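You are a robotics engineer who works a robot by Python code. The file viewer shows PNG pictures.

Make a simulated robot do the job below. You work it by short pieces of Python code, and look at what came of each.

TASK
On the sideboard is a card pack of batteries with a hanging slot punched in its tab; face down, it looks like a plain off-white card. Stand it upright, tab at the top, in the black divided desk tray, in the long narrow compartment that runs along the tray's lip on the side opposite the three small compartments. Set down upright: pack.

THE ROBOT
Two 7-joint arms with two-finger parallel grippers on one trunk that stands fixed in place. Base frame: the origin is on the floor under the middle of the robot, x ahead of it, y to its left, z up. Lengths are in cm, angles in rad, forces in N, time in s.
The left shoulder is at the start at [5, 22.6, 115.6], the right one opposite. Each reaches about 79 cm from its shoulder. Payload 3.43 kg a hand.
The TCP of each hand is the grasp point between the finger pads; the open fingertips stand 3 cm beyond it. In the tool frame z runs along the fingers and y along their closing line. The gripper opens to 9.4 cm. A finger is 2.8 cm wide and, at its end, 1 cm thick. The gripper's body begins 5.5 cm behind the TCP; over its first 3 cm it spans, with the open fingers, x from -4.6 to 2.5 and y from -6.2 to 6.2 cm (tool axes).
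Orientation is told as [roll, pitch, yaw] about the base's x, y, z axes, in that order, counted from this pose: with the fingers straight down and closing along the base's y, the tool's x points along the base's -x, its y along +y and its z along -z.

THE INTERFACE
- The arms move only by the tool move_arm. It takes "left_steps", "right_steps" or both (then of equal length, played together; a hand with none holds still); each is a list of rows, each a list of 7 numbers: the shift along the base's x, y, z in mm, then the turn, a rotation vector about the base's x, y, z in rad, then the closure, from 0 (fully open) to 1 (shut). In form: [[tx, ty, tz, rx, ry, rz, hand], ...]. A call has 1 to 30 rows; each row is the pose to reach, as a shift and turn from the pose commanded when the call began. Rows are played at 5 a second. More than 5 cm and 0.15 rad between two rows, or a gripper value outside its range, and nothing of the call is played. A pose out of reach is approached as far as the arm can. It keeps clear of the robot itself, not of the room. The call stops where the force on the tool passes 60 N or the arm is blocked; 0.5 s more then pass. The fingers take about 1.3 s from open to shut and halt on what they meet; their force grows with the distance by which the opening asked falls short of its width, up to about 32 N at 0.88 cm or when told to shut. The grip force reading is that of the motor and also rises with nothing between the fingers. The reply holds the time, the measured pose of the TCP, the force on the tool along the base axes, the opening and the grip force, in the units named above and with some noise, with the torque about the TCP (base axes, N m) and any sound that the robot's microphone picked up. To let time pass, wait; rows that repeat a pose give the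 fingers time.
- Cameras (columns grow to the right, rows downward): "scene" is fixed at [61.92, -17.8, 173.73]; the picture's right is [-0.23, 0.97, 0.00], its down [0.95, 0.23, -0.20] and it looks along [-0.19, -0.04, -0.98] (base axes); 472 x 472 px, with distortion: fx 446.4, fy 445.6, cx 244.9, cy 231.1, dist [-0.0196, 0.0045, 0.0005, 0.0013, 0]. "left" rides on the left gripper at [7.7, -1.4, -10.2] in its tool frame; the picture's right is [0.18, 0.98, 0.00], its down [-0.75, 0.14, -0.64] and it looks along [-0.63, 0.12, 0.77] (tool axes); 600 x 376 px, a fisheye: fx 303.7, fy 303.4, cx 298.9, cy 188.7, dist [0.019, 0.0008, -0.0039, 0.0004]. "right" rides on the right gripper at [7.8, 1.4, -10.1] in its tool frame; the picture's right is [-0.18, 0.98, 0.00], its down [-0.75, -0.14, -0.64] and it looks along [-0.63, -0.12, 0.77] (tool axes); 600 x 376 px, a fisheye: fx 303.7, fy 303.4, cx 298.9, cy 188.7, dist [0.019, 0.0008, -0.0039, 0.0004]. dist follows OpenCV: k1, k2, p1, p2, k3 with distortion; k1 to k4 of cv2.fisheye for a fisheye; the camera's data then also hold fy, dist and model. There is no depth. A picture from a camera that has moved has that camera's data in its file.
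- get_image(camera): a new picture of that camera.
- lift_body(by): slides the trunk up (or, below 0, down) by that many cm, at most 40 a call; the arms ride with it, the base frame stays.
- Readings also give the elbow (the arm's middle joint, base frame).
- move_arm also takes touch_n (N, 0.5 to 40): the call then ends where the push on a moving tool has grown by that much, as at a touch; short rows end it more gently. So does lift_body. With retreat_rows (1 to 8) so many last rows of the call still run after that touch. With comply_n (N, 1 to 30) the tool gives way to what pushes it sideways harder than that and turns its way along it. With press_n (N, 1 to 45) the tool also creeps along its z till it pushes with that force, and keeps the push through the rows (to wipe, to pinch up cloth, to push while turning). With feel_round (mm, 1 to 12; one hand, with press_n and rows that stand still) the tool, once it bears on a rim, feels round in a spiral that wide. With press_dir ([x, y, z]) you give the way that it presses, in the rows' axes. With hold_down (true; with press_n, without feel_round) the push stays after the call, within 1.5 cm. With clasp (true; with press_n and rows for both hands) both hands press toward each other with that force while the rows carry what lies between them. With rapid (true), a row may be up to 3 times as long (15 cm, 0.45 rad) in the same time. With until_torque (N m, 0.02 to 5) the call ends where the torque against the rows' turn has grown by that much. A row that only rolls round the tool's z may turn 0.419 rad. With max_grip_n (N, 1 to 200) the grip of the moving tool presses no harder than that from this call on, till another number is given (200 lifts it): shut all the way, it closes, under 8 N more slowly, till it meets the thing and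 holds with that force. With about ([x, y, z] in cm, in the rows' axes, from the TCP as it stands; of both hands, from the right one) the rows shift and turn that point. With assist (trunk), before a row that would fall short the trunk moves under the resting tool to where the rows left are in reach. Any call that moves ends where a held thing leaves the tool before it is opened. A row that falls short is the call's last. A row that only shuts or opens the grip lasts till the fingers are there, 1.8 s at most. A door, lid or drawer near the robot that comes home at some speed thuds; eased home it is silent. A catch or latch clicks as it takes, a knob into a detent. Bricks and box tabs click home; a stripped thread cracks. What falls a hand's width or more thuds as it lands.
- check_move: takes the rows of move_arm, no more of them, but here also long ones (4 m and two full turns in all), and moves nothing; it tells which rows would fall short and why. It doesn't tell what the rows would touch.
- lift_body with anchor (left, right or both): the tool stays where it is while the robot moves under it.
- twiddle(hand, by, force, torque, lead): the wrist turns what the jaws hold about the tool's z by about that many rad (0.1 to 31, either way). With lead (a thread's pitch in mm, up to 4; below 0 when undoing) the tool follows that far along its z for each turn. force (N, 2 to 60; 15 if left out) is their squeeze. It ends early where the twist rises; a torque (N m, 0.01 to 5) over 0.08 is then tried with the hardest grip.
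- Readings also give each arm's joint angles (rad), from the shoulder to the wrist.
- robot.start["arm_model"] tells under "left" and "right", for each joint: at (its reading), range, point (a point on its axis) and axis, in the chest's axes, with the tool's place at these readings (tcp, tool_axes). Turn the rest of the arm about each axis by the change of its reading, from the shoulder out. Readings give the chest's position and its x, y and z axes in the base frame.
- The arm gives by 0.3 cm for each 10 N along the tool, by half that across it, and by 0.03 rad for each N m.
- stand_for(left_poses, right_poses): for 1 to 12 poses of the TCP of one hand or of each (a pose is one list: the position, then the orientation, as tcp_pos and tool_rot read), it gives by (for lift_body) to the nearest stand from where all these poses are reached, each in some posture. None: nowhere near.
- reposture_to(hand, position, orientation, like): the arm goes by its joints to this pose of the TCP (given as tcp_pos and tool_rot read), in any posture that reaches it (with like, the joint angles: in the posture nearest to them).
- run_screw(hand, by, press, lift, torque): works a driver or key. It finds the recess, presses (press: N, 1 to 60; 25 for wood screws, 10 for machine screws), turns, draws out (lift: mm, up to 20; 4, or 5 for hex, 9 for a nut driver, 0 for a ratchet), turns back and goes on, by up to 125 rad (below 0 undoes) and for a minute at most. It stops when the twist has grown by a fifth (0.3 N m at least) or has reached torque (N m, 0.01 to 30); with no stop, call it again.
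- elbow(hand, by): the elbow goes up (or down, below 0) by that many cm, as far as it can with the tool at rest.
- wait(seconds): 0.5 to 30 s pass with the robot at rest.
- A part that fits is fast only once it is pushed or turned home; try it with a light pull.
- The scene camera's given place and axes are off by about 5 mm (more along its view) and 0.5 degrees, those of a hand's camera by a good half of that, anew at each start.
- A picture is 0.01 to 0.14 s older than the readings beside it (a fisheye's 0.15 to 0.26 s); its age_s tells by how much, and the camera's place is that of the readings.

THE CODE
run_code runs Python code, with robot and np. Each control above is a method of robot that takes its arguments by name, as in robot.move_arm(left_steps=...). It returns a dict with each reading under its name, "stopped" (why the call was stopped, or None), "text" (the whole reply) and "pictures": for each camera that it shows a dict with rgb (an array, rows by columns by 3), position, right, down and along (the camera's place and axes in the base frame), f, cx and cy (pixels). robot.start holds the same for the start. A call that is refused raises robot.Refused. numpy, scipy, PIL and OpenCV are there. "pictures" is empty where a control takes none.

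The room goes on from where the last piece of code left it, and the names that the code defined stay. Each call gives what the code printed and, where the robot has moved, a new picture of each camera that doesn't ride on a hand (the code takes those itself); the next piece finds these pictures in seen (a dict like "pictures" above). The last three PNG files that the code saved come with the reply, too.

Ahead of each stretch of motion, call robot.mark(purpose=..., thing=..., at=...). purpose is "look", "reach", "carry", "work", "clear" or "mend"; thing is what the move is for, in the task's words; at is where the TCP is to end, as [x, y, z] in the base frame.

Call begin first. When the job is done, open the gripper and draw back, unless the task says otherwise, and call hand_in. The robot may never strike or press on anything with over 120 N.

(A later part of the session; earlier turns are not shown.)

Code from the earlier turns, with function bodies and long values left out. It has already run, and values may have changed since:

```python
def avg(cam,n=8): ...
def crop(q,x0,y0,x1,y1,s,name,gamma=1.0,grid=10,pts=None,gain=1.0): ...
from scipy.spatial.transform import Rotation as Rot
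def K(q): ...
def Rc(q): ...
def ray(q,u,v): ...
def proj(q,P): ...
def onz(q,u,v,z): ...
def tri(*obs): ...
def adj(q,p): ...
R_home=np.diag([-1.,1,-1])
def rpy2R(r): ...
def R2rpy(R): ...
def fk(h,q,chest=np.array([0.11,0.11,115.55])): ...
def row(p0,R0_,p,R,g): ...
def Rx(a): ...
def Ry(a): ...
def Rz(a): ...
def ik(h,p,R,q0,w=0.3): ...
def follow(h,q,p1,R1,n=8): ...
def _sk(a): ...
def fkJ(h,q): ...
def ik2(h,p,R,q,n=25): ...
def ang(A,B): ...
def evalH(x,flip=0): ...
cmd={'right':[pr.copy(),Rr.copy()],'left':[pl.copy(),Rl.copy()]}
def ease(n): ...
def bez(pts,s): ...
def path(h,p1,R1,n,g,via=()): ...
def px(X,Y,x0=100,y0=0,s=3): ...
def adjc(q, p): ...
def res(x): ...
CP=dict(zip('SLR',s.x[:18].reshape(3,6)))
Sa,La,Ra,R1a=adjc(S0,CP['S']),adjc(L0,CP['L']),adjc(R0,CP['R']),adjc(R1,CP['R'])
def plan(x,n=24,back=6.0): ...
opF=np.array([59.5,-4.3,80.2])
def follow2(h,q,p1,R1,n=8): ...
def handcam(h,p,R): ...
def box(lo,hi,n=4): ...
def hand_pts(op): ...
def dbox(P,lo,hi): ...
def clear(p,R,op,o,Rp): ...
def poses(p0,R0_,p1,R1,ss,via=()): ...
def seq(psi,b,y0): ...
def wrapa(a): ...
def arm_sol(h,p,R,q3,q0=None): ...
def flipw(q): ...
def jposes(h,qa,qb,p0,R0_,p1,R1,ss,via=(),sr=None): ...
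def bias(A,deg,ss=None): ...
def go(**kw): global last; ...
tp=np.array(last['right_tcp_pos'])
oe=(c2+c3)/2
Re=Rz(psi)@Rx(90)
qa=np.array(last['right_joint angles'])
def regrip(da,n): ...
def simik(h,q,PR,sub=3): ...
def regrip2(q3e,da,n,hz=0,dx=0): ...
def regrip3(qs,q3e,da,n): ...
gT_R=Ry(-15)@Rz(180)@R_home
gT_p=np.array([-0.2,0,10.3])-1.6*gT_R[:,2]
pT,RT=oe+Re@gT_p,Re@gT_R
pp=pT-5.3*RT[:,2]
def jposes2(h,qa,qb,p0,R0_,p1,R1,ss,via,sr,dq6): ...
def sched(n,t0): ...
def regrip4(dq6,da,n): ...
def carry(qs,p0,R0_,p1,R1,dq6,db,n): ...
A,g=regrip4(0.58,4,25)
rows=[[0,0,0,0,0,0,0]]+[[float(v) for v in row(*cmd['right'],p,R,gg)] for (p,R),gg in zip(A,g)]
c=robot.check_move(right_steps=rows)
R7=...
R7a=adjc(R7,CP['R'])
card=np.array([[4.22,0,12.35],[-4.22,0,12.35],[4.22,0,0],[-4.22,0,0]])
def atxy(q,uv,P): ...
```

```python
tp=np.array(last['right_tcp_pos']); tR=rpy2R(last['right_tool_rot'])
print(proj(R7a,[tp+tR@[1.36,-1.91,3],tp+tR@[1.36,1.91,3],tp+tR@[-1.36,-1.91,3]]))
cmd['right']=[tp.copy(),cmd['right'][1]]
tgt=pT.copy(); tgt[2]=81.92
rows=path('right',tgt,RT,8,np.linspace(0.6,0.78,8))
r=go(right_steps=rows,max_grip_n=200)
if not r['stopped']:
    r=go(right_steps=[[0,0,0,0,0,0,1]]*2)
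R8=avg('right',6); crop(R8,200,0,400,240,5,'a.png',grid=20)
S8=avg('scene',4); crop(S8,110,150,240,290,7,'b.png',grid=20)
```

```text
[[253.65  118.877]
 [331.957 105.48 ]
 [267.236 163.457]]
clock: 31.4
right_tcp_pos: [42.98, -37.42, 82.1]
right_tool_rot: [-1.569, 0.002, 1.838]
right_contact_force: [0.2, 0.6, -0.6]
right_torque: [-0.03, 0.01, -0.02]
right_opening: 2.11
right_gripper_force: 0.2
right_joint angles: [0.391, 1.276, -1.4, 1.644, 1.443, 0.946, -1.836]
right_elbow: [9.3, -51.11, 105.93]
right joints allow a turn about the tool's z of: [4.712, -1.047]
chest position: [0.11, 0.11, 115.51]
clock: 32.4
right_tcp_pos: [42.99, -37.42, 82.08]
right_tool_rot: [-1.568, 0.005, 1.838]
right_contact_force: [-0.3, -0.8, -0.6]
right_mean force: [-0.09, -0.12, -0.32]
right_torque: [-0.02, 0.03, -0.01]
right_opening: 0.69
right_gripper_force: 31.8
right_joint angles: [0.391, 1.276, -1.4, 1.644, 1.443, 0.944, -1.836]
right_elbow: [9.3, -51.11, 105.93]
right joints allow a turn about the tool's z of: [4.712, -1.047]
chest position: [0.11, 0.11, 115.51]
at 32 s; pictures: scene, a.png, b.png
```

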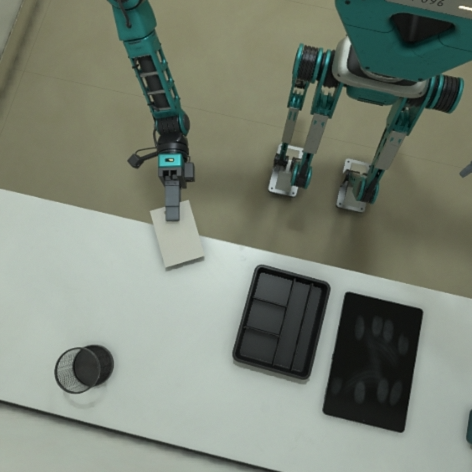

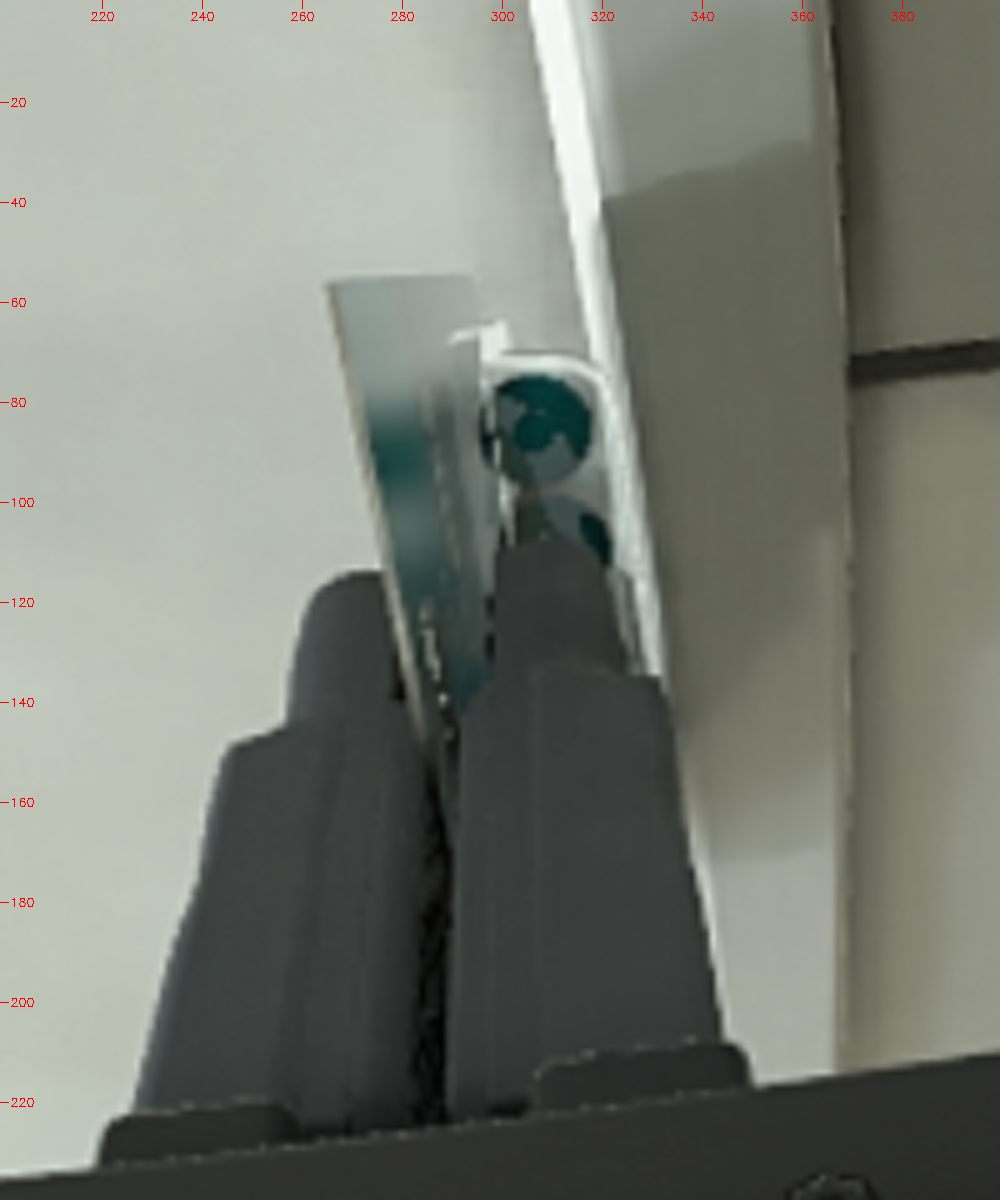

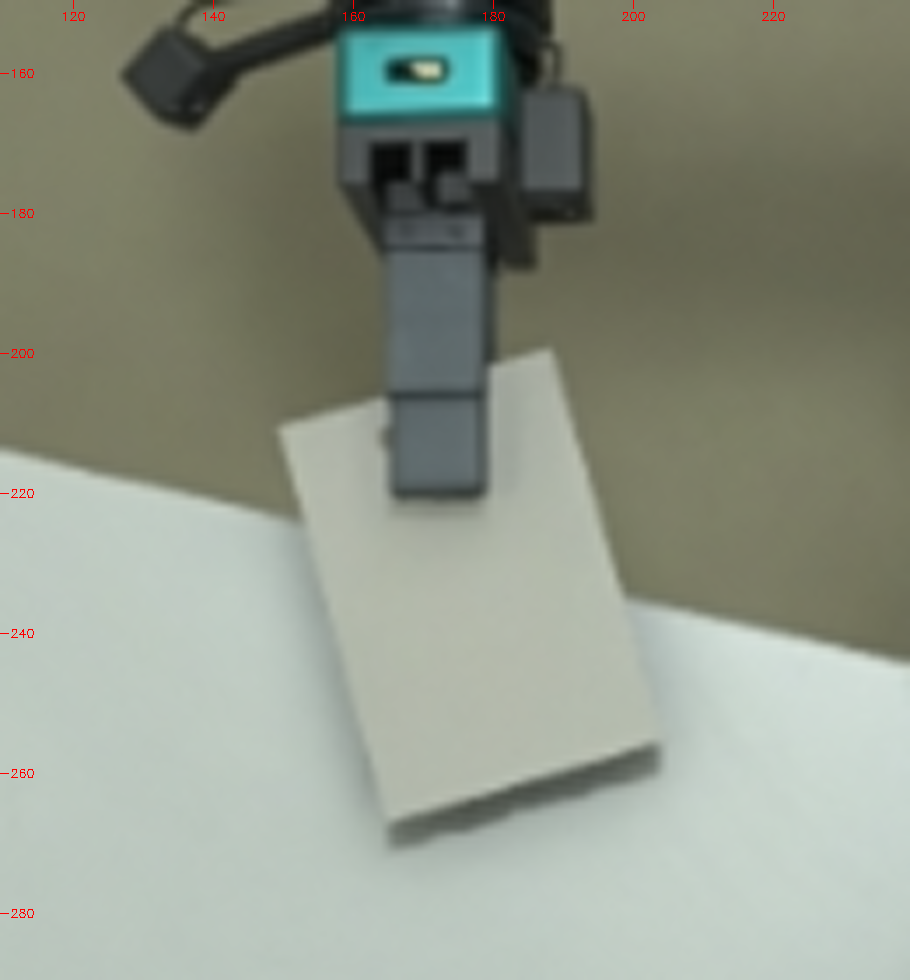

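```python
R8a=adjc(R8,CP['R']); tp=np.array(last['right_tcp_pos']); tR=rpy2R(last['right_tool_rot'])
print(R8['position'],handcam('right',tp,tR)['position'])
P=atxy(R8a,(264.5,55.5),oe+Re@card[0]); print(P,tR.T@(P-tp))
P=atxy(R8a,(293.5,54.3),oe+Re@card[2]); print(P,tR.T@(P-tp))
for uv in ((316,20),(328,110)):
    o,d=ray(R8a,*uv); print('table edge',o+d*(47.25-o[0])/d[0])
o,d=ray(R8a,306.5,85); o=Re.T@(o-oe); d=Re.T@d; print((o+d*(6.3-o[2])/d[2]).round(2))
def onx(q,uv,xt):
    o,d=ray(q,*uv); o=tR.T@(o-tp); d=tR.T@d; return o+d*(xt-o[0])/d[0]
for uv in ((299,108),(298,133),(291.5,145),(289,220),(284.5,150),(282.5,220),(331.5,136),(244,150)): print(uv,onx(R8a,uv,1.4))
crop(R8,255,95,335,195,11,'a.png',gamma=0.6)
crop(R7,170,100,290,245,7,'b.png',gamma=0.5)
L8=avg('left',8); crop(L8,70,105,150,175,12,'c.png',gamma=0.7)
```

```text
[ 35.4  -47.56  80.54] [ 35.257 -47.516  80.529]
[ 44.951 -41.911  82.13 ] [ 4.849 -0.028  0.706]
[ 55.594 -35.642  81.909] [ 1.612  0.144 12.627]
table edge [ 47.25  -41.899  80.051]
table edge [ 47.25  -36.78   80.149]
[ 2.39 -0.61  6.3 ]
(299, 108) [1.4   0.562 3.145]
(298, 133) [1.4   0.53  0.724]
(291.5, 145) [ 1.4    0.28  -0.136]
(289, 220) [ 1.4    0.303 -4.149]
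(284.5, 150) [ 1.4    0.014 -0.416]
(282.5, 220) [ 1.4    0.111 -4.116]
(331.5, 136) [1.4   1.861 0.07 ]
(244, 150) [ 1.4   -1.694  0.101]
at 32 s; pictures: a.png, b.png, c.png
```

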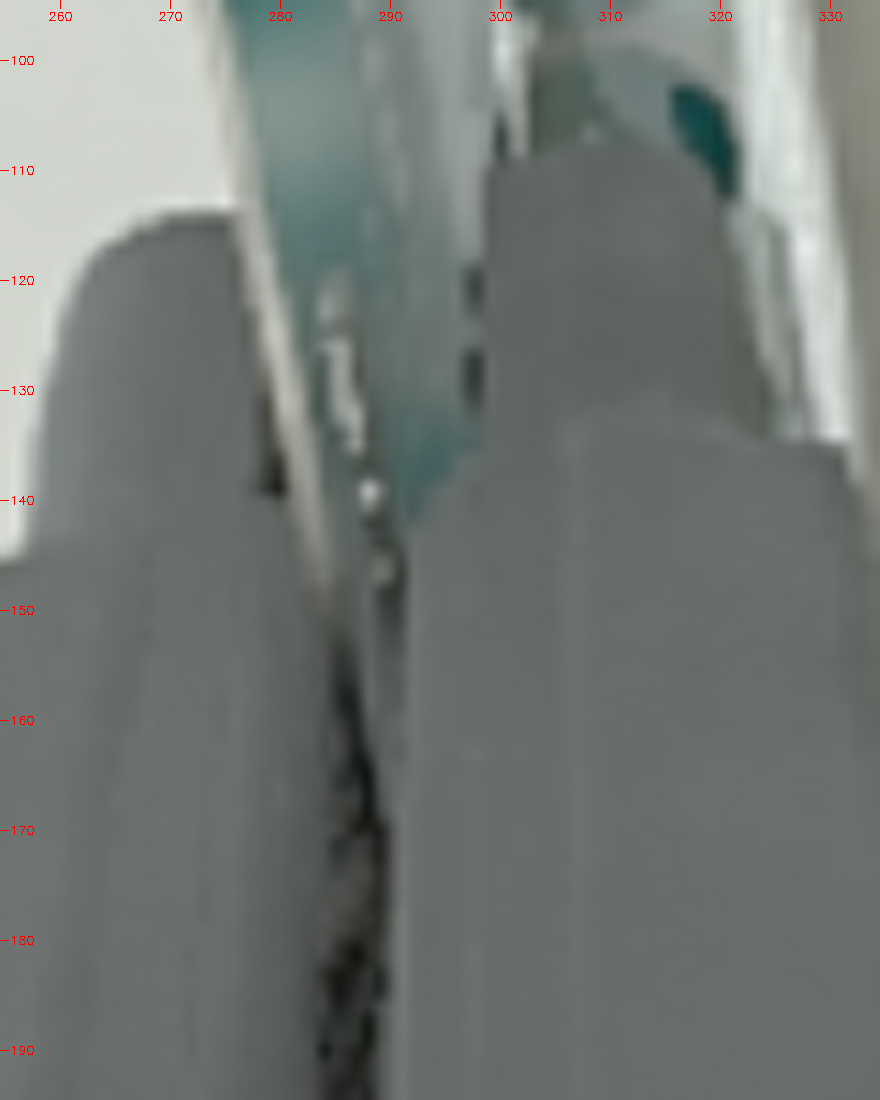

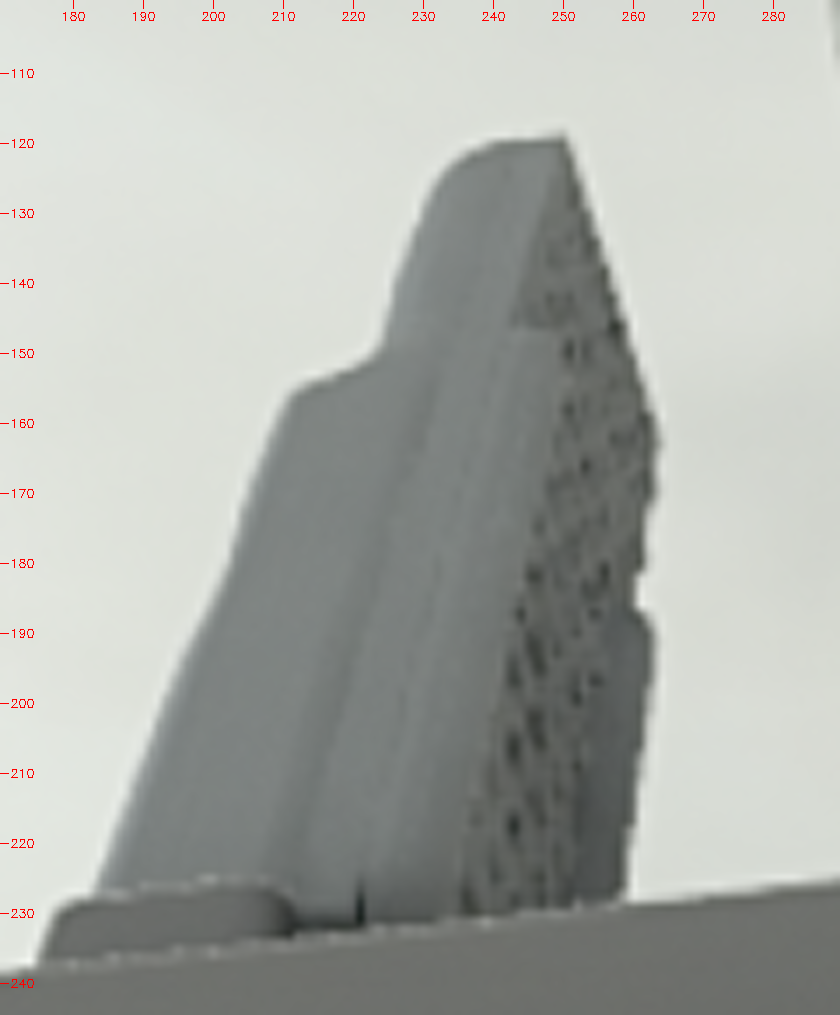

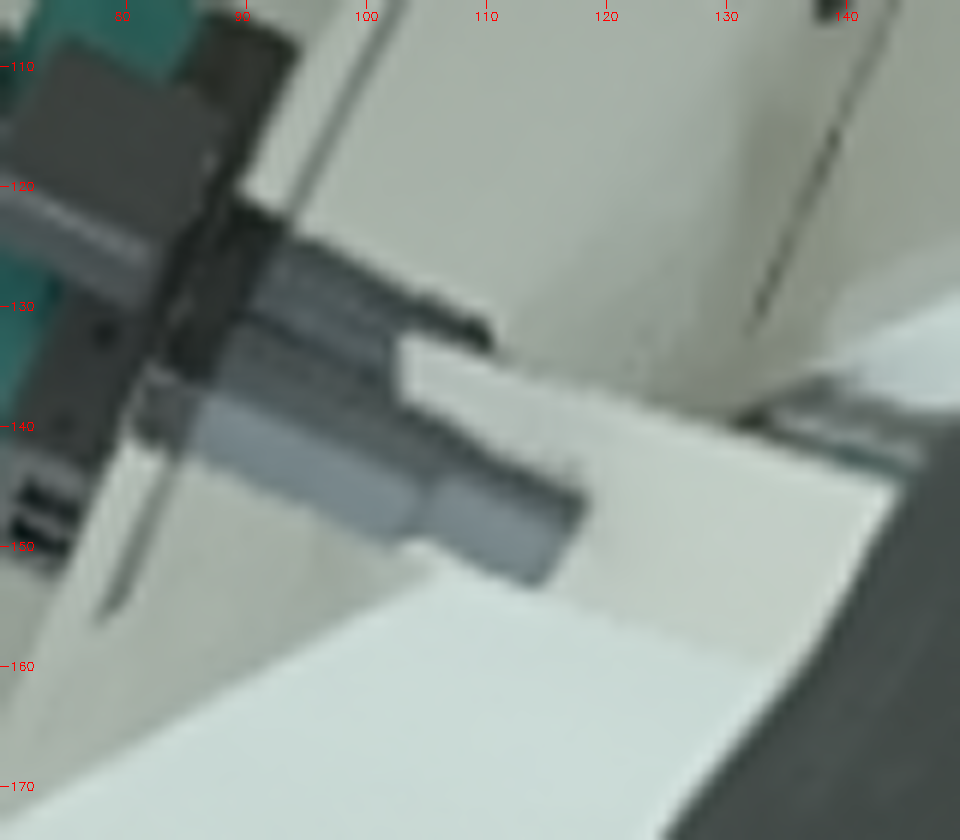

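```python
cmd['right']=[tp.copy(),cmd['right'][1]]
tgt=tp+1.5*tR[:,2]; tgt[2]=82.15
robot.mark(purpose='reach',thing='tab of the card pack of batteries',at=[float(v) for v in tgt])
r=go(right_steps=[[0,0,0,0,0,0,0.845]]*2+path('right',tgt,RT,4,0.845),touch_n=5)
if not r['stopped']:
    r=go(right_steps=[[0,0,0,0,0,0,1]])
R9=avg('right',6); crop(R9,200,0,400,240,5,'a.png',grid=20)
S9=avg('scene',4); crop(S9,110,150,240,290,7,'b.png',grid=20)
```

```text
clock: 34.1
right_tcp_pos: [44.31, -36.97, 82.07]
right_tool_rot: [-1.568, 0.005, 1.838]
right_contact_force: [0.3, 0.1, -0.4]
right_torque: [-0.01, 0.02, 0.0]
right_opening: 1.49
right_gripper_force: 0.1
right_joint angles: [0.412, 1.251, -1.384, 1.627, 1.45, 0.908, -1.84]
right_elbow: [9.82, -50.89, 105.3]
right joints allow a turn about the tool's z of: [4.712, -1.047]
chest position: [0.11, 0.11, 115.51]
clock: 34.9
right_tcp_pos: [44.32, -36.97, 82.03]
right_tool_rot: [-1.564, 0.004, 1.837]
right_contact_force: [-0.9, 0.2, 0.2]
right_mean force: [0.28, 0.11, -0.19]
right_torque: [-0.01, 0.08, 0.03]
right_opening: 0.73
right_gripper_force: 32.5
right_joint angles: [0.414, 1.251, -1.384, 1.627, 1.452, 0.904, -1.84]
right_elbow: [9.82, -50.89, 105.3]
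right joints allow a turn about the tool's z of: [4.712, -1.047]
chest position: [0.12, 0.11, 115.51]
at 35 s; pictures: scene, a.png, b.png
```

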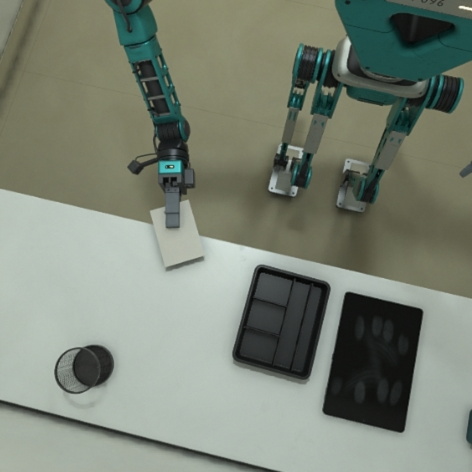

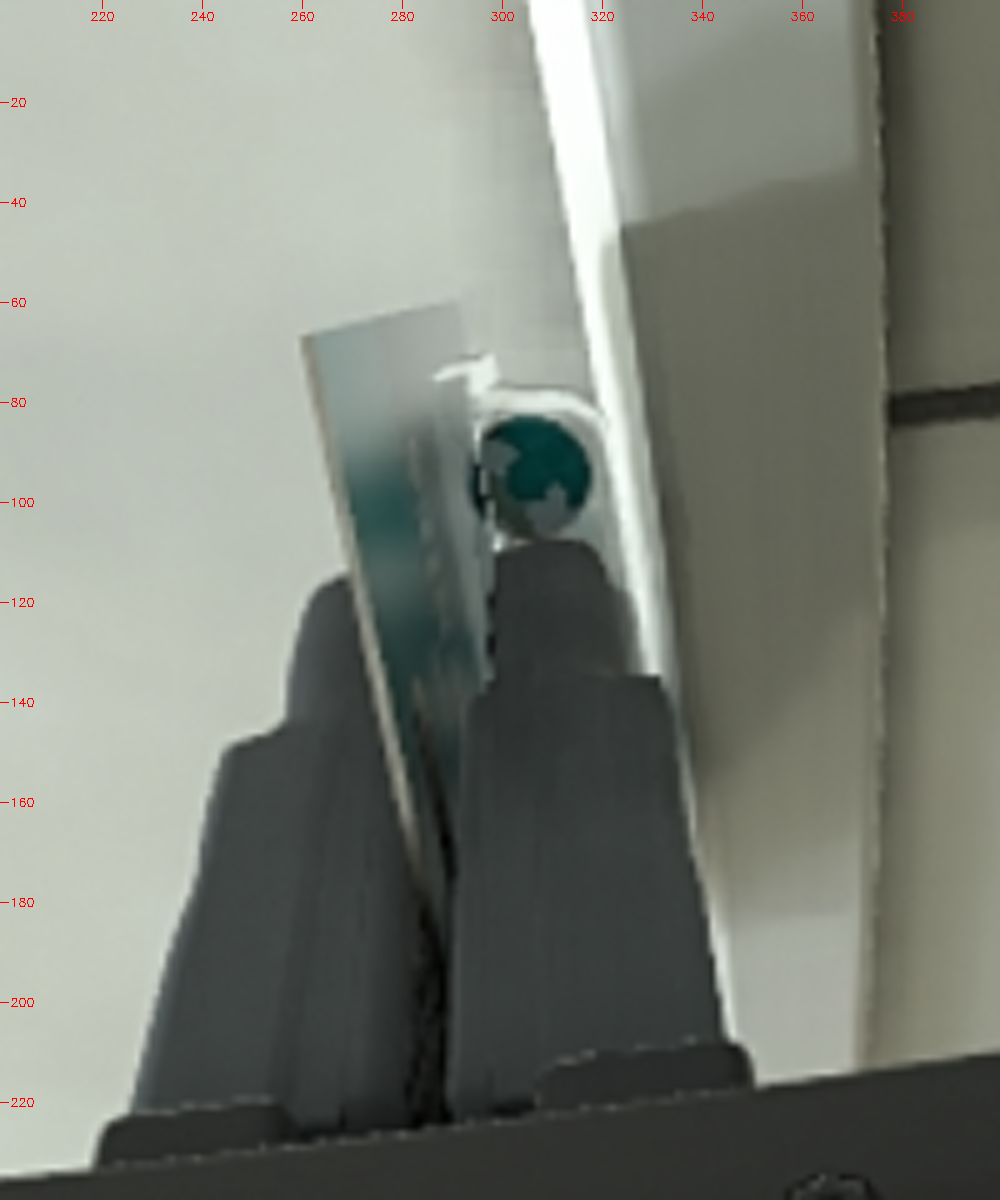

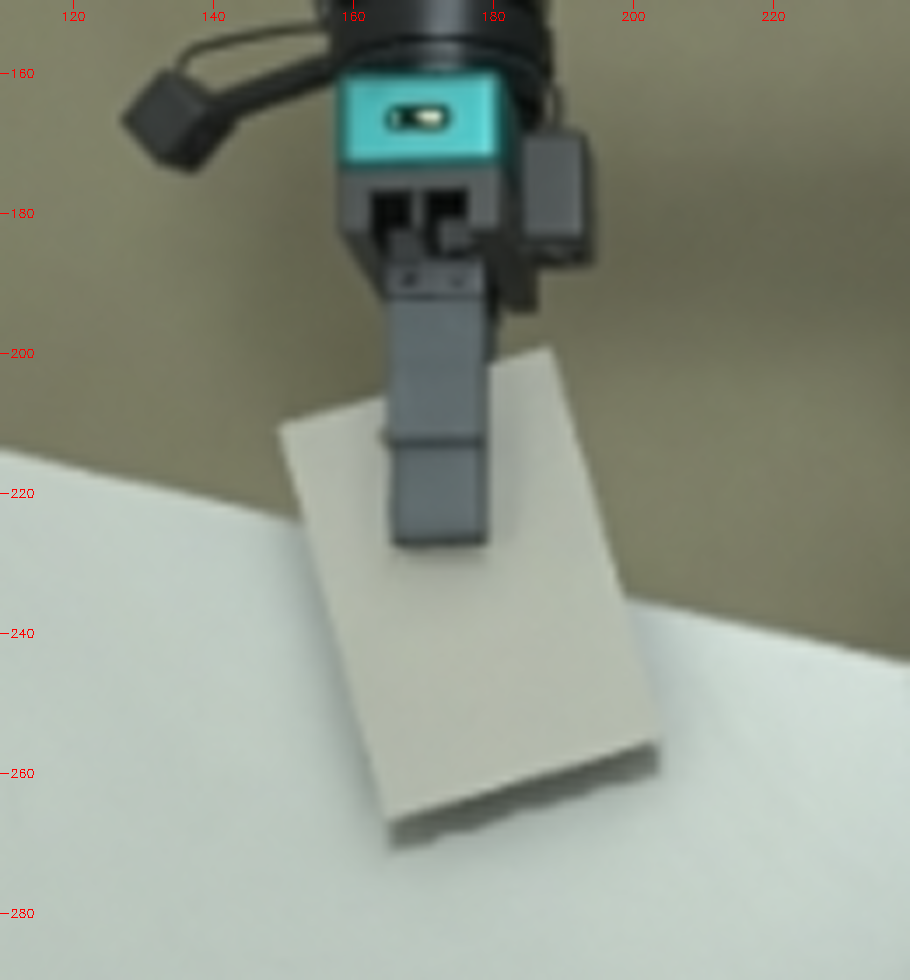

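```python
tp=np.array(last['right_tcp_pos']); tR=rpy2R(last['right_tool_rot'])
gT_p=Re.T@(tp-oe); print('tcp in pack',gT_p)
cmd['right']=[tp.copy(),cmd['right'][1]]
robot.mark(purpose='carry',thing='card pack of batteries',at=[59.0,-4.6,90.8])
go(right_steps=path('right',tp+[4.2,0.5,3.0],RT,8,1,via=[tp+[0,0,2.2]]))
R10=avg('right',6); crop(R10,200,0,400,240,5,'a.png',grid=20)
print('divider',onz(Sa,310.3,285,82.3),onz(Sa,290.5,369,82.3))
print('floor edge',onz(Sa,320.7,292,80.4),onz(Sa,303.3,367,80.4))
print('rim inner',onz(Sa,326.3,292,82.6),onz(Sa,308,368,82.6))
print('rim outer',onz(Sa,329.3,293,82.6),onz(Sa,311.2,369,82.6))
print('floor ends',onz(Sa,316,286.7,80.4),onz(Sa,297,370.7,80.4))
S10=avg('scene',4); crop(S10,110,150,240,290,7,'b.png',grid=20)
```

```text
tcp in pack [-0.256  0.33  10.402]
clock: 37.0
right_tcp_pos: [48.58, -36.56, 85.11]
right_tool_rot: [-1.572, 0.001, 1.838]
right_contact_force: [0.6, -0.4, -0.2]
right_torque: [-0.02, 0.05, 0.02]
right_opening: 0.73
right_gripper_force: 32.4
right_joint angles: [0.492, 1.239, -1.319, 1.632, 1.489, 0.771, -1.852]
right_elbow: [10.93, -50.44, 105.45]
right joints allow a turn about the tool's z of: [4.712, -1.047]
chest position: [0.12, 0.1, 115.51]
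divider [52.406 -5.905 82.3  ] [69.437 -6.382 82.3  ]
floor edge [53.133 -3.274 80.4  ] [68.63  -3.727 80.4  ]
rim inner [53.083 -2.508 82.6  ] [68.448 -3.118 82.6  ]
rim outer [53.142 -1.879 82.6  ] [68.491 -2.469 82.6  ]
floor ends [52.282 -4.439 80.4  ] [69.619 -4.811 80.4  ]
at 37 s; pictures: scene, a.png, b.png
```

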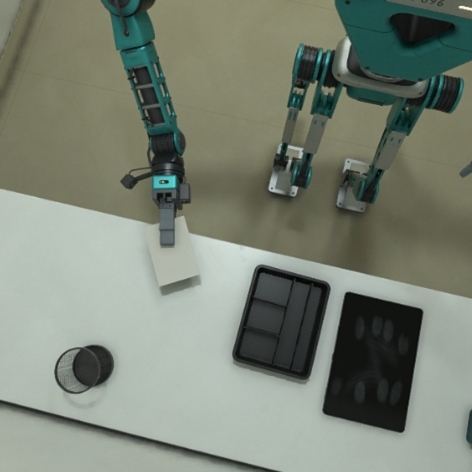

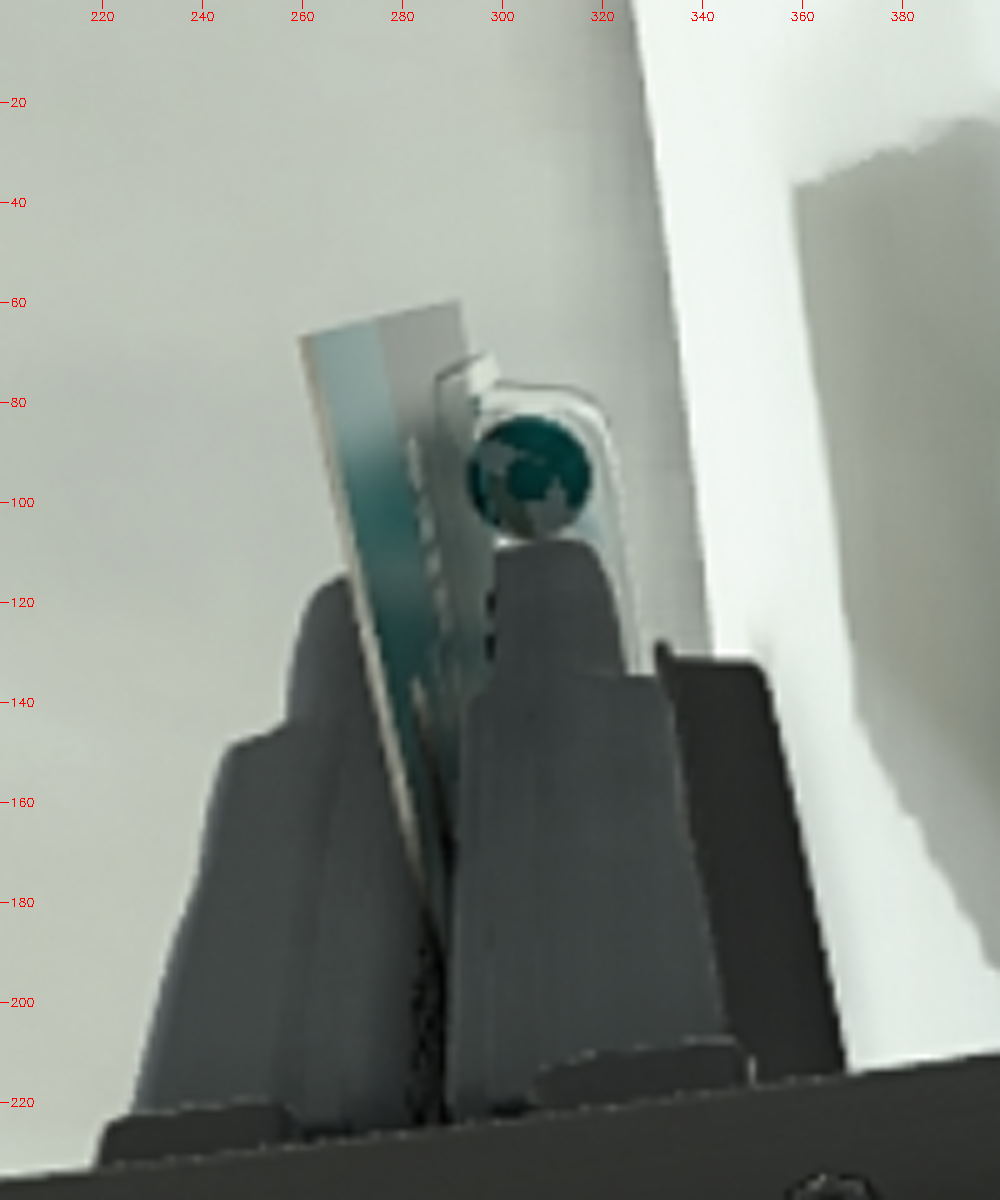

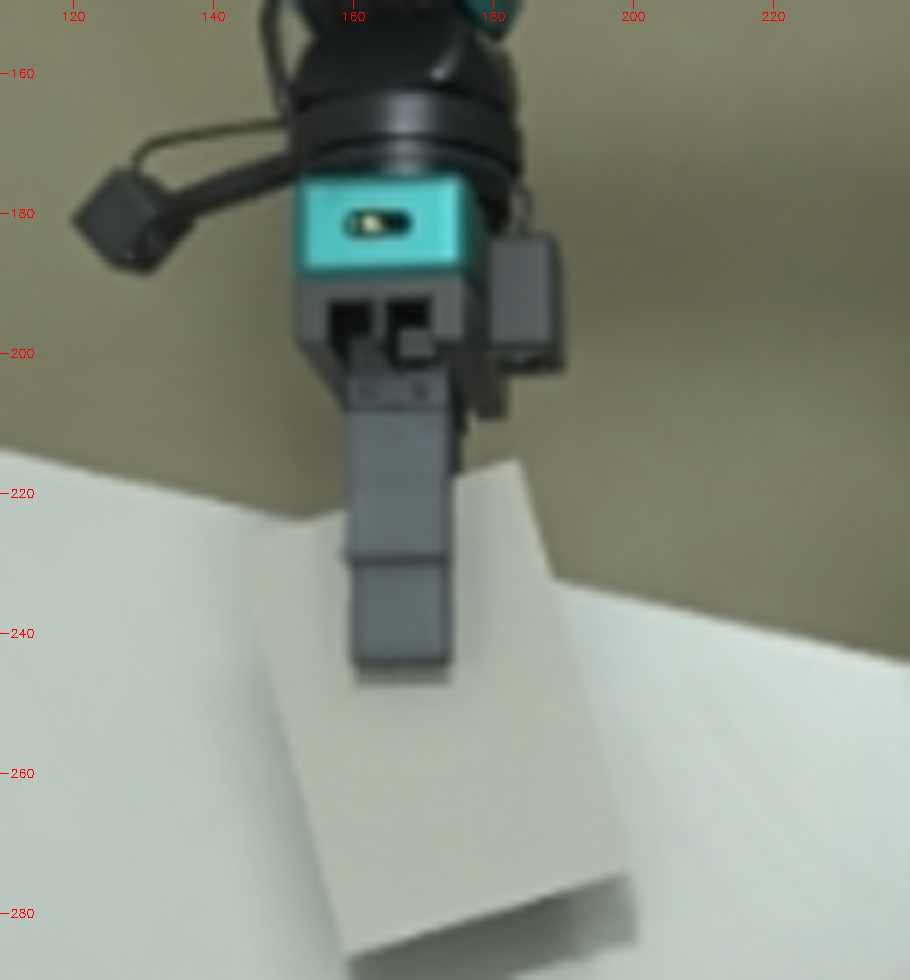

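```python
tp=np.array(last['right_tcp_pos']); tR=rpy2R(last['right_tool_rot']); qs=np.array(last['right_joint angles'])
cmd['right']=[tp.copy(),cmd['right'][1]]
gT_p=np.array([-0.25,-0.15,10.4]); Rt_=Rz(-1.6)
oH=np.array([60.3,-3.92,84.3]); pH,RH=oH+Rt_@gT_p,Rt_@gT_R
packpts=np.vstack([box([-4.25,-0.3,0],[4.25,0,12.4]),box([-3.1,-1.75,1.1],[3.1,0,6.7])]); pk_t=(packpts-gT_p)@gT_R
def carry2(dq6,db,n):
    qd=arm_sol('right',pH,RH,-1.5)[0]; ss=ease(n); sr=sched(n,0.04)
    return bias(jposes2('right',qs,qd,tp,cmd['right'][1],pH,RH,ss,[tp+[3,0,9],tp+[10,6,11],pH+[-0.5,-7,2]],sr,dq6),db,sr)
for dq6,db in ((0.55,0),(0.5,5),(0.45,10),(0.4,10),(0.5,15)):
    B=carry2(dq6,db,28); q=simik('right',qs,B); an=[ang(a[1],b_[1]) for a,b_ in zip(B,B[1:])]
    rows=[[float(v) for v in row(*cmd['right'],p,R,1)] for p,R in B]
    cl=[]
    for p,R in B:
        P=pk_t@R.T+p; H=hand_pts(0.7)@R.T+p
        cl.append([dbox(P,[47,-100,0],[100,100,80.2]),dbox(P,[50.5,-18.5,0],[71,-1.8,82.8]),dbox(H,[47,-100,0],[100,100,80.2]),dbox(H,[50.5,-18.5,0],[71,-1.8,82.8])])
    print(dq6,db,q[-1].round(2),q[:,7].max().round(2),np.abs(np.diff(q[:,:7],axis=0)).max().round(2),robot.check_move(right_steps=rows+[row(*cmd['right'],pH-[0,0,4.3],RH,1)])['text'],max(an).round(3),sum(an).round(2),np.min(cl,0))
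```

```text
0.55 0 [  1.99  -0.09  -2.57   1.08  -0.77   0.85   0.79   0.79  33.3  -18.56
 126.4 ] 1.18 0.16 every row is in reach 0.122 2.27 [3.426 1.444 1.884 8.563]
0.5 5 [  1.99  -0.09  -2.57   1.08  -0.77   0.85   0.79   0.81  33.3  -18.56
 126.4 ] 0.9 0.13 every row is in reach 0.121 2.37 [3.426 1.433 1.733 8.572]
0.45 10 [  1.99  -0.09  -2.57   1.08  -0.77   0.85   0.79   0.74  33.3  -18.57
 126.39] 0.74 0.14 every row is in reach 0.122 2.49 [3.426 1.421 1.581 8.581]
0.4 10 [  1.99  -0.09  -2.57   1.08  -0.77   0.85   0.79   0.65  33.31 -18.6
 126.37] 0.65 0.14 every row is in reach 0.121 2.52 [3.426 1.41  1.526 8.59 ]
0.5 15 [  1.99  -0.09  -2.57   1.08  -0.78   0.85   0.79   0.57  33.32 -18.62
 126.36] 0.57 0.15 every row is in reach 0.125 2.55 [3.426 1.433 1.541 8.572]
at 37 s; pictures: scene
```

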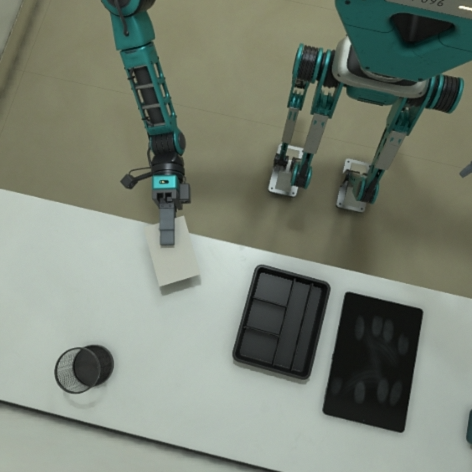

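```python
oH=np.array([59.8,-3.9,84.3]); pH=oH+Rt_@gT_p
qd=arm_sol('right',pH,RH,-1.5)[0]; n=28; ss=ease(n); sr=sched(n,0.1)
B=bias(jposes2('right',qs,qd,tp,cmd['right'][1],pH,RH,ss,[tp+[1,0,11],tp+[11,6,11],pH+[-0.5,-7,2.5]],sr,0.5),5,sr)
rows=[[float(v) for v in row(*cmd['right'],p,R,1)] for p,R in B]
cl=np.array([[dbox(pk_t@R.T+p,[50.5,-18.5,0],[71,-1.8,82.8]),dbox(hand_pts(0.7)@R.T+p,[47,-100,0],[100,100,80.2])] for p,R in B]); print(cl.min(0),max(ang(a[1],b_[1]) for a,b_ in zip(B,B[1:])))
c=robot.check_move(right_steps=rows); print(c['text'])
if c['text']=='every row is in reach' and cl.min()>1.3:
    go(right_steps=rows)
    R11=avg('right',8); crop(R11,160,0,440,240,4,'a.png',grid=20,gamma=0.6)
    S11=avg('scene',4); crop(S11,220,250,400,410,6,'b.png',grid=20,gamma=0.6)
    L11=avg('left',8); crop(L11,190,90,330,250,7,'c.png',grid=20,gamma=0.6)
```

```text
[1.429 2.363] 0.13067388159615487
every row is in reach
clock: 43.0
right_tcp_pos: [59.66, -4.12, 94.73]
right_tool_rot: [-0.001, 0.262, 3.11]
right_contact_force: [0.1, 0.5, -1.0]
right_torque: [-0.01, -0.01, 0.0]
right_opening: 0.73
right_gripper_force: 32.3
right_joint angles: [1.915, 0.014, -2.353, 1.094, -1.066, 0.949, 0.911]
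right_elbow: [34.11, -21.52, 124.6]
right joints allow a turn about the tool's z of: [2.094, -3.84]
chest position: [0.11, 0.1, 115.59]
at 43 s; pictures: scene, a.png, b.png, c.png
```

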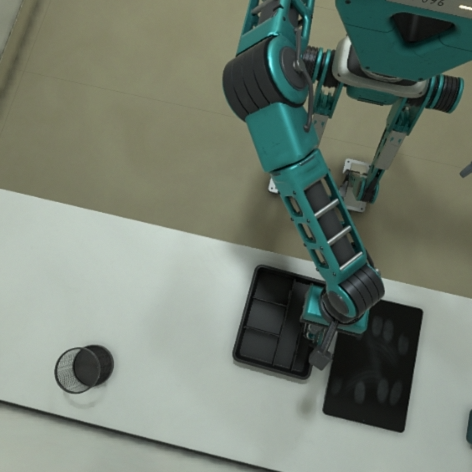

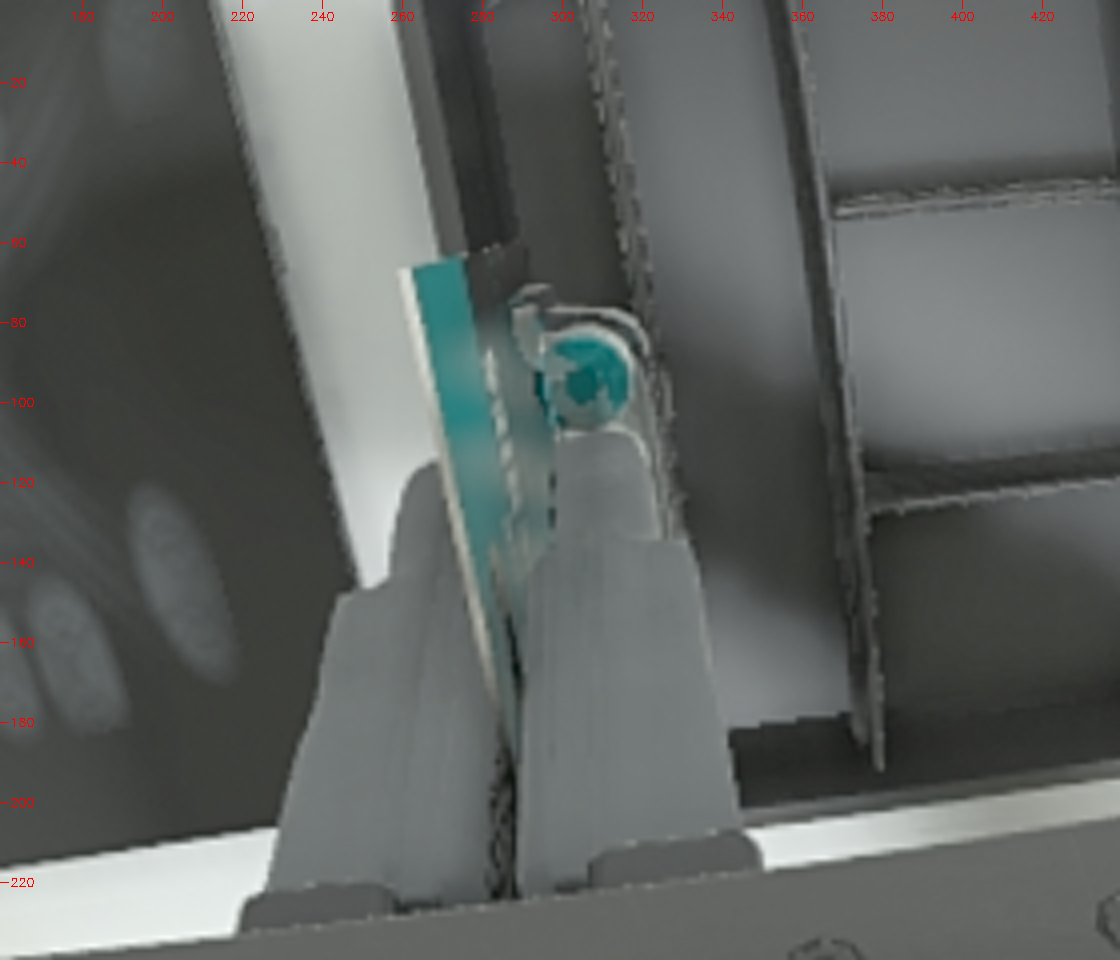

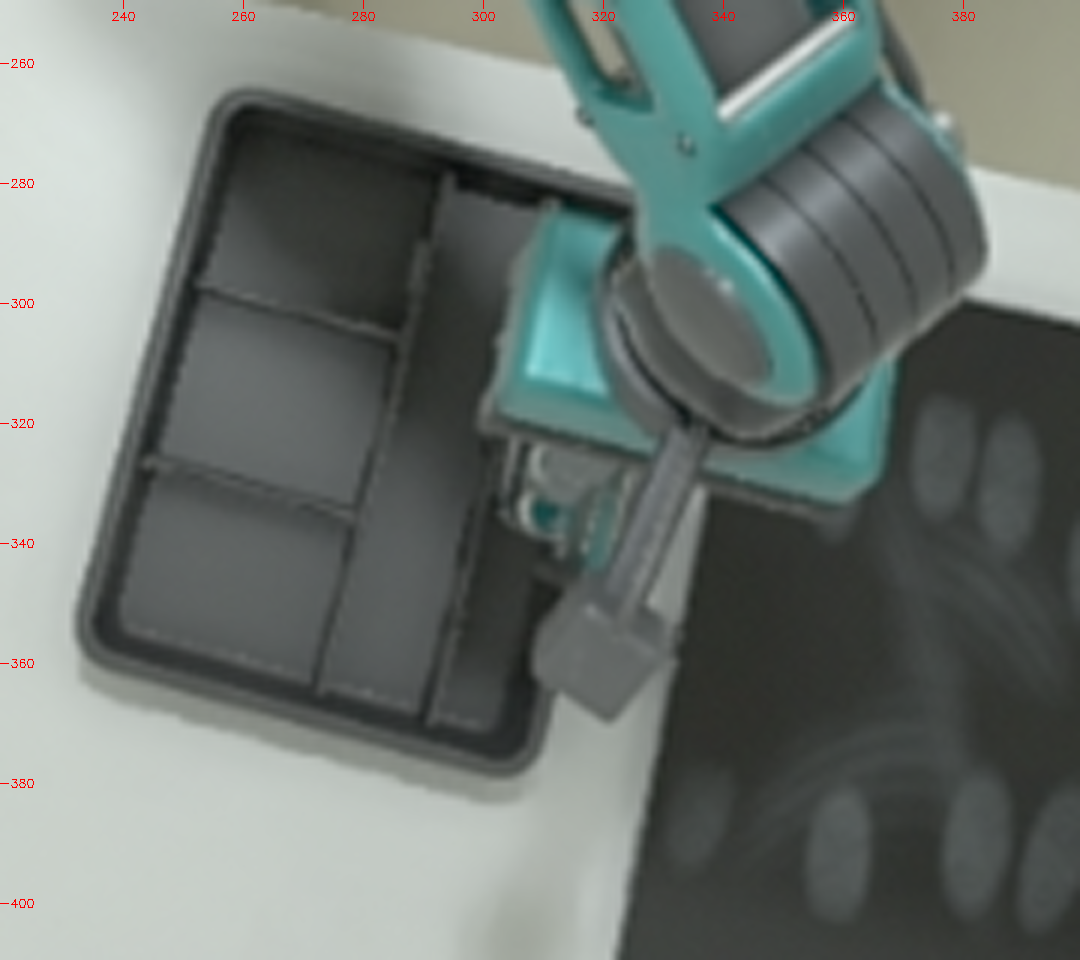

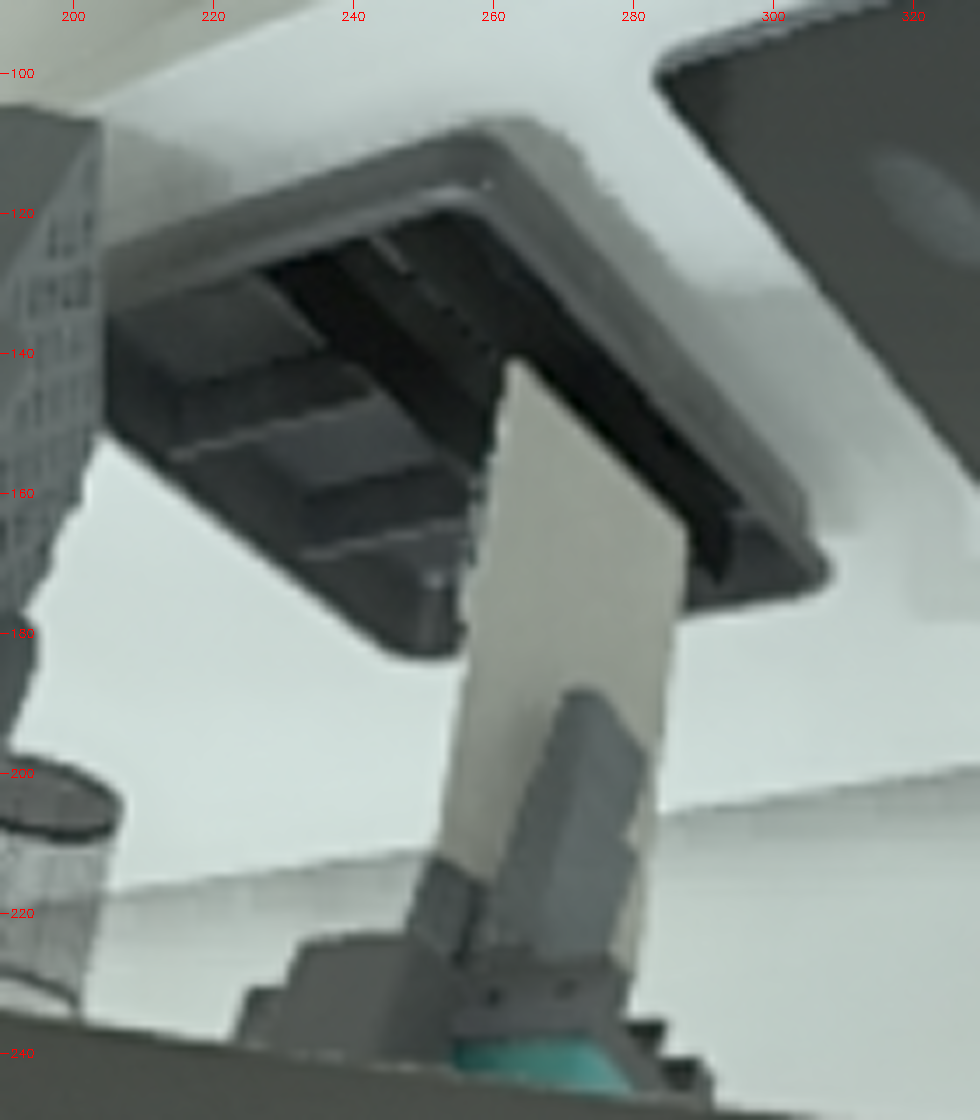

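```python
R11a=adjc(R11,CP['R']); tp=np.array(last['right_tcp_pos']); tR=rpy2R(last['right_tool_rot']); print(R11a['position'])
f=lambda X,Y:px(X,Y,160,0,4)
def T(P): return Rt_.T@(P-np.array([tp[0],tp[1],0]))
for nm,pts_,z in (('div in',[(585,10),(603,150),(622,270)],82.3),('div out',[(612,10),(632,150),(652,280),(688,520)],82.3),('floor edge',[(480,10),(500,130),(518,230)],80.4),('rim in',[(422,10),(466,245)],82.7),('rim out',[(392,10),(440,255)],82.7),('mid div top',[(802,10),(832,210),(872,512),(880,765)],82.3),('card far bottom',[(527,241)],84.3),('card far top',[(398,268),(410,267)],96.7),('blister face',[(652,360),(657,450),(663,530)],90.8)):
    print(nm,[T(onz(R11a,*f(*p),z))[:2].round(2).tolist() for p in pts_])
print(tri((R11a,*f(832,210)),(Sa,279,335.8),(La,224.3,205.8)),tri((R11a,*f(872,512)),(Sa,286,306.3),(La,226.7,178.3)))
L11a=adjc(L11,CP['L']); print(proj(L11a,[tp+tR@(gT_R.T@(c-gT_p)) for c in card]))
crop(R11,265,0,355,140,8,'a.png',grid=10,gamma=0.5)
crop(R10,265,0,355,140,8,'b.png',grid=10,gamma=1.5)
```

```text
[ 64.15   -5.704 106.54 ]
div in [[8.72, -1.39], [5.92, -1.22], [3.52, -1.17]]
div out [[8.63, -1.89], [5.83, -1.77], [3.23, -1.71], [-1.71, -1.63]]
floor edge [[9.48, 0.72], [6.85, 0.8], [4.67, 0.84]]
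rim in [[9.29, 1.6], [4.57, 1.67]]
rim out [[9.43, 2.16], [4.48, 2.21]]
mid div top [[8.11, -5.46], [4.11, -5.4], [-2.09, -5.43], [-7.88, -5.11]]
card far bottom [[4.43, 0.38]]
card far top [[4.48, 0.41], [4.47, 0.31]]
blister face [[2.67, -1.45], [1.48, -1.32], [0.4, -1.22]]
(array([63.68, -9.82, 82.21]), [0.19, 0.12, 0.08]) (array([57.56, -9.65, 82.24]), [0.22, 0.22, 0.0])
[[280.316 228.257]
 [252.06  209.662]
 [286.793 165.493]
 [262.669 141.021]]
at 43 s; pictures: a.png, b.png
```

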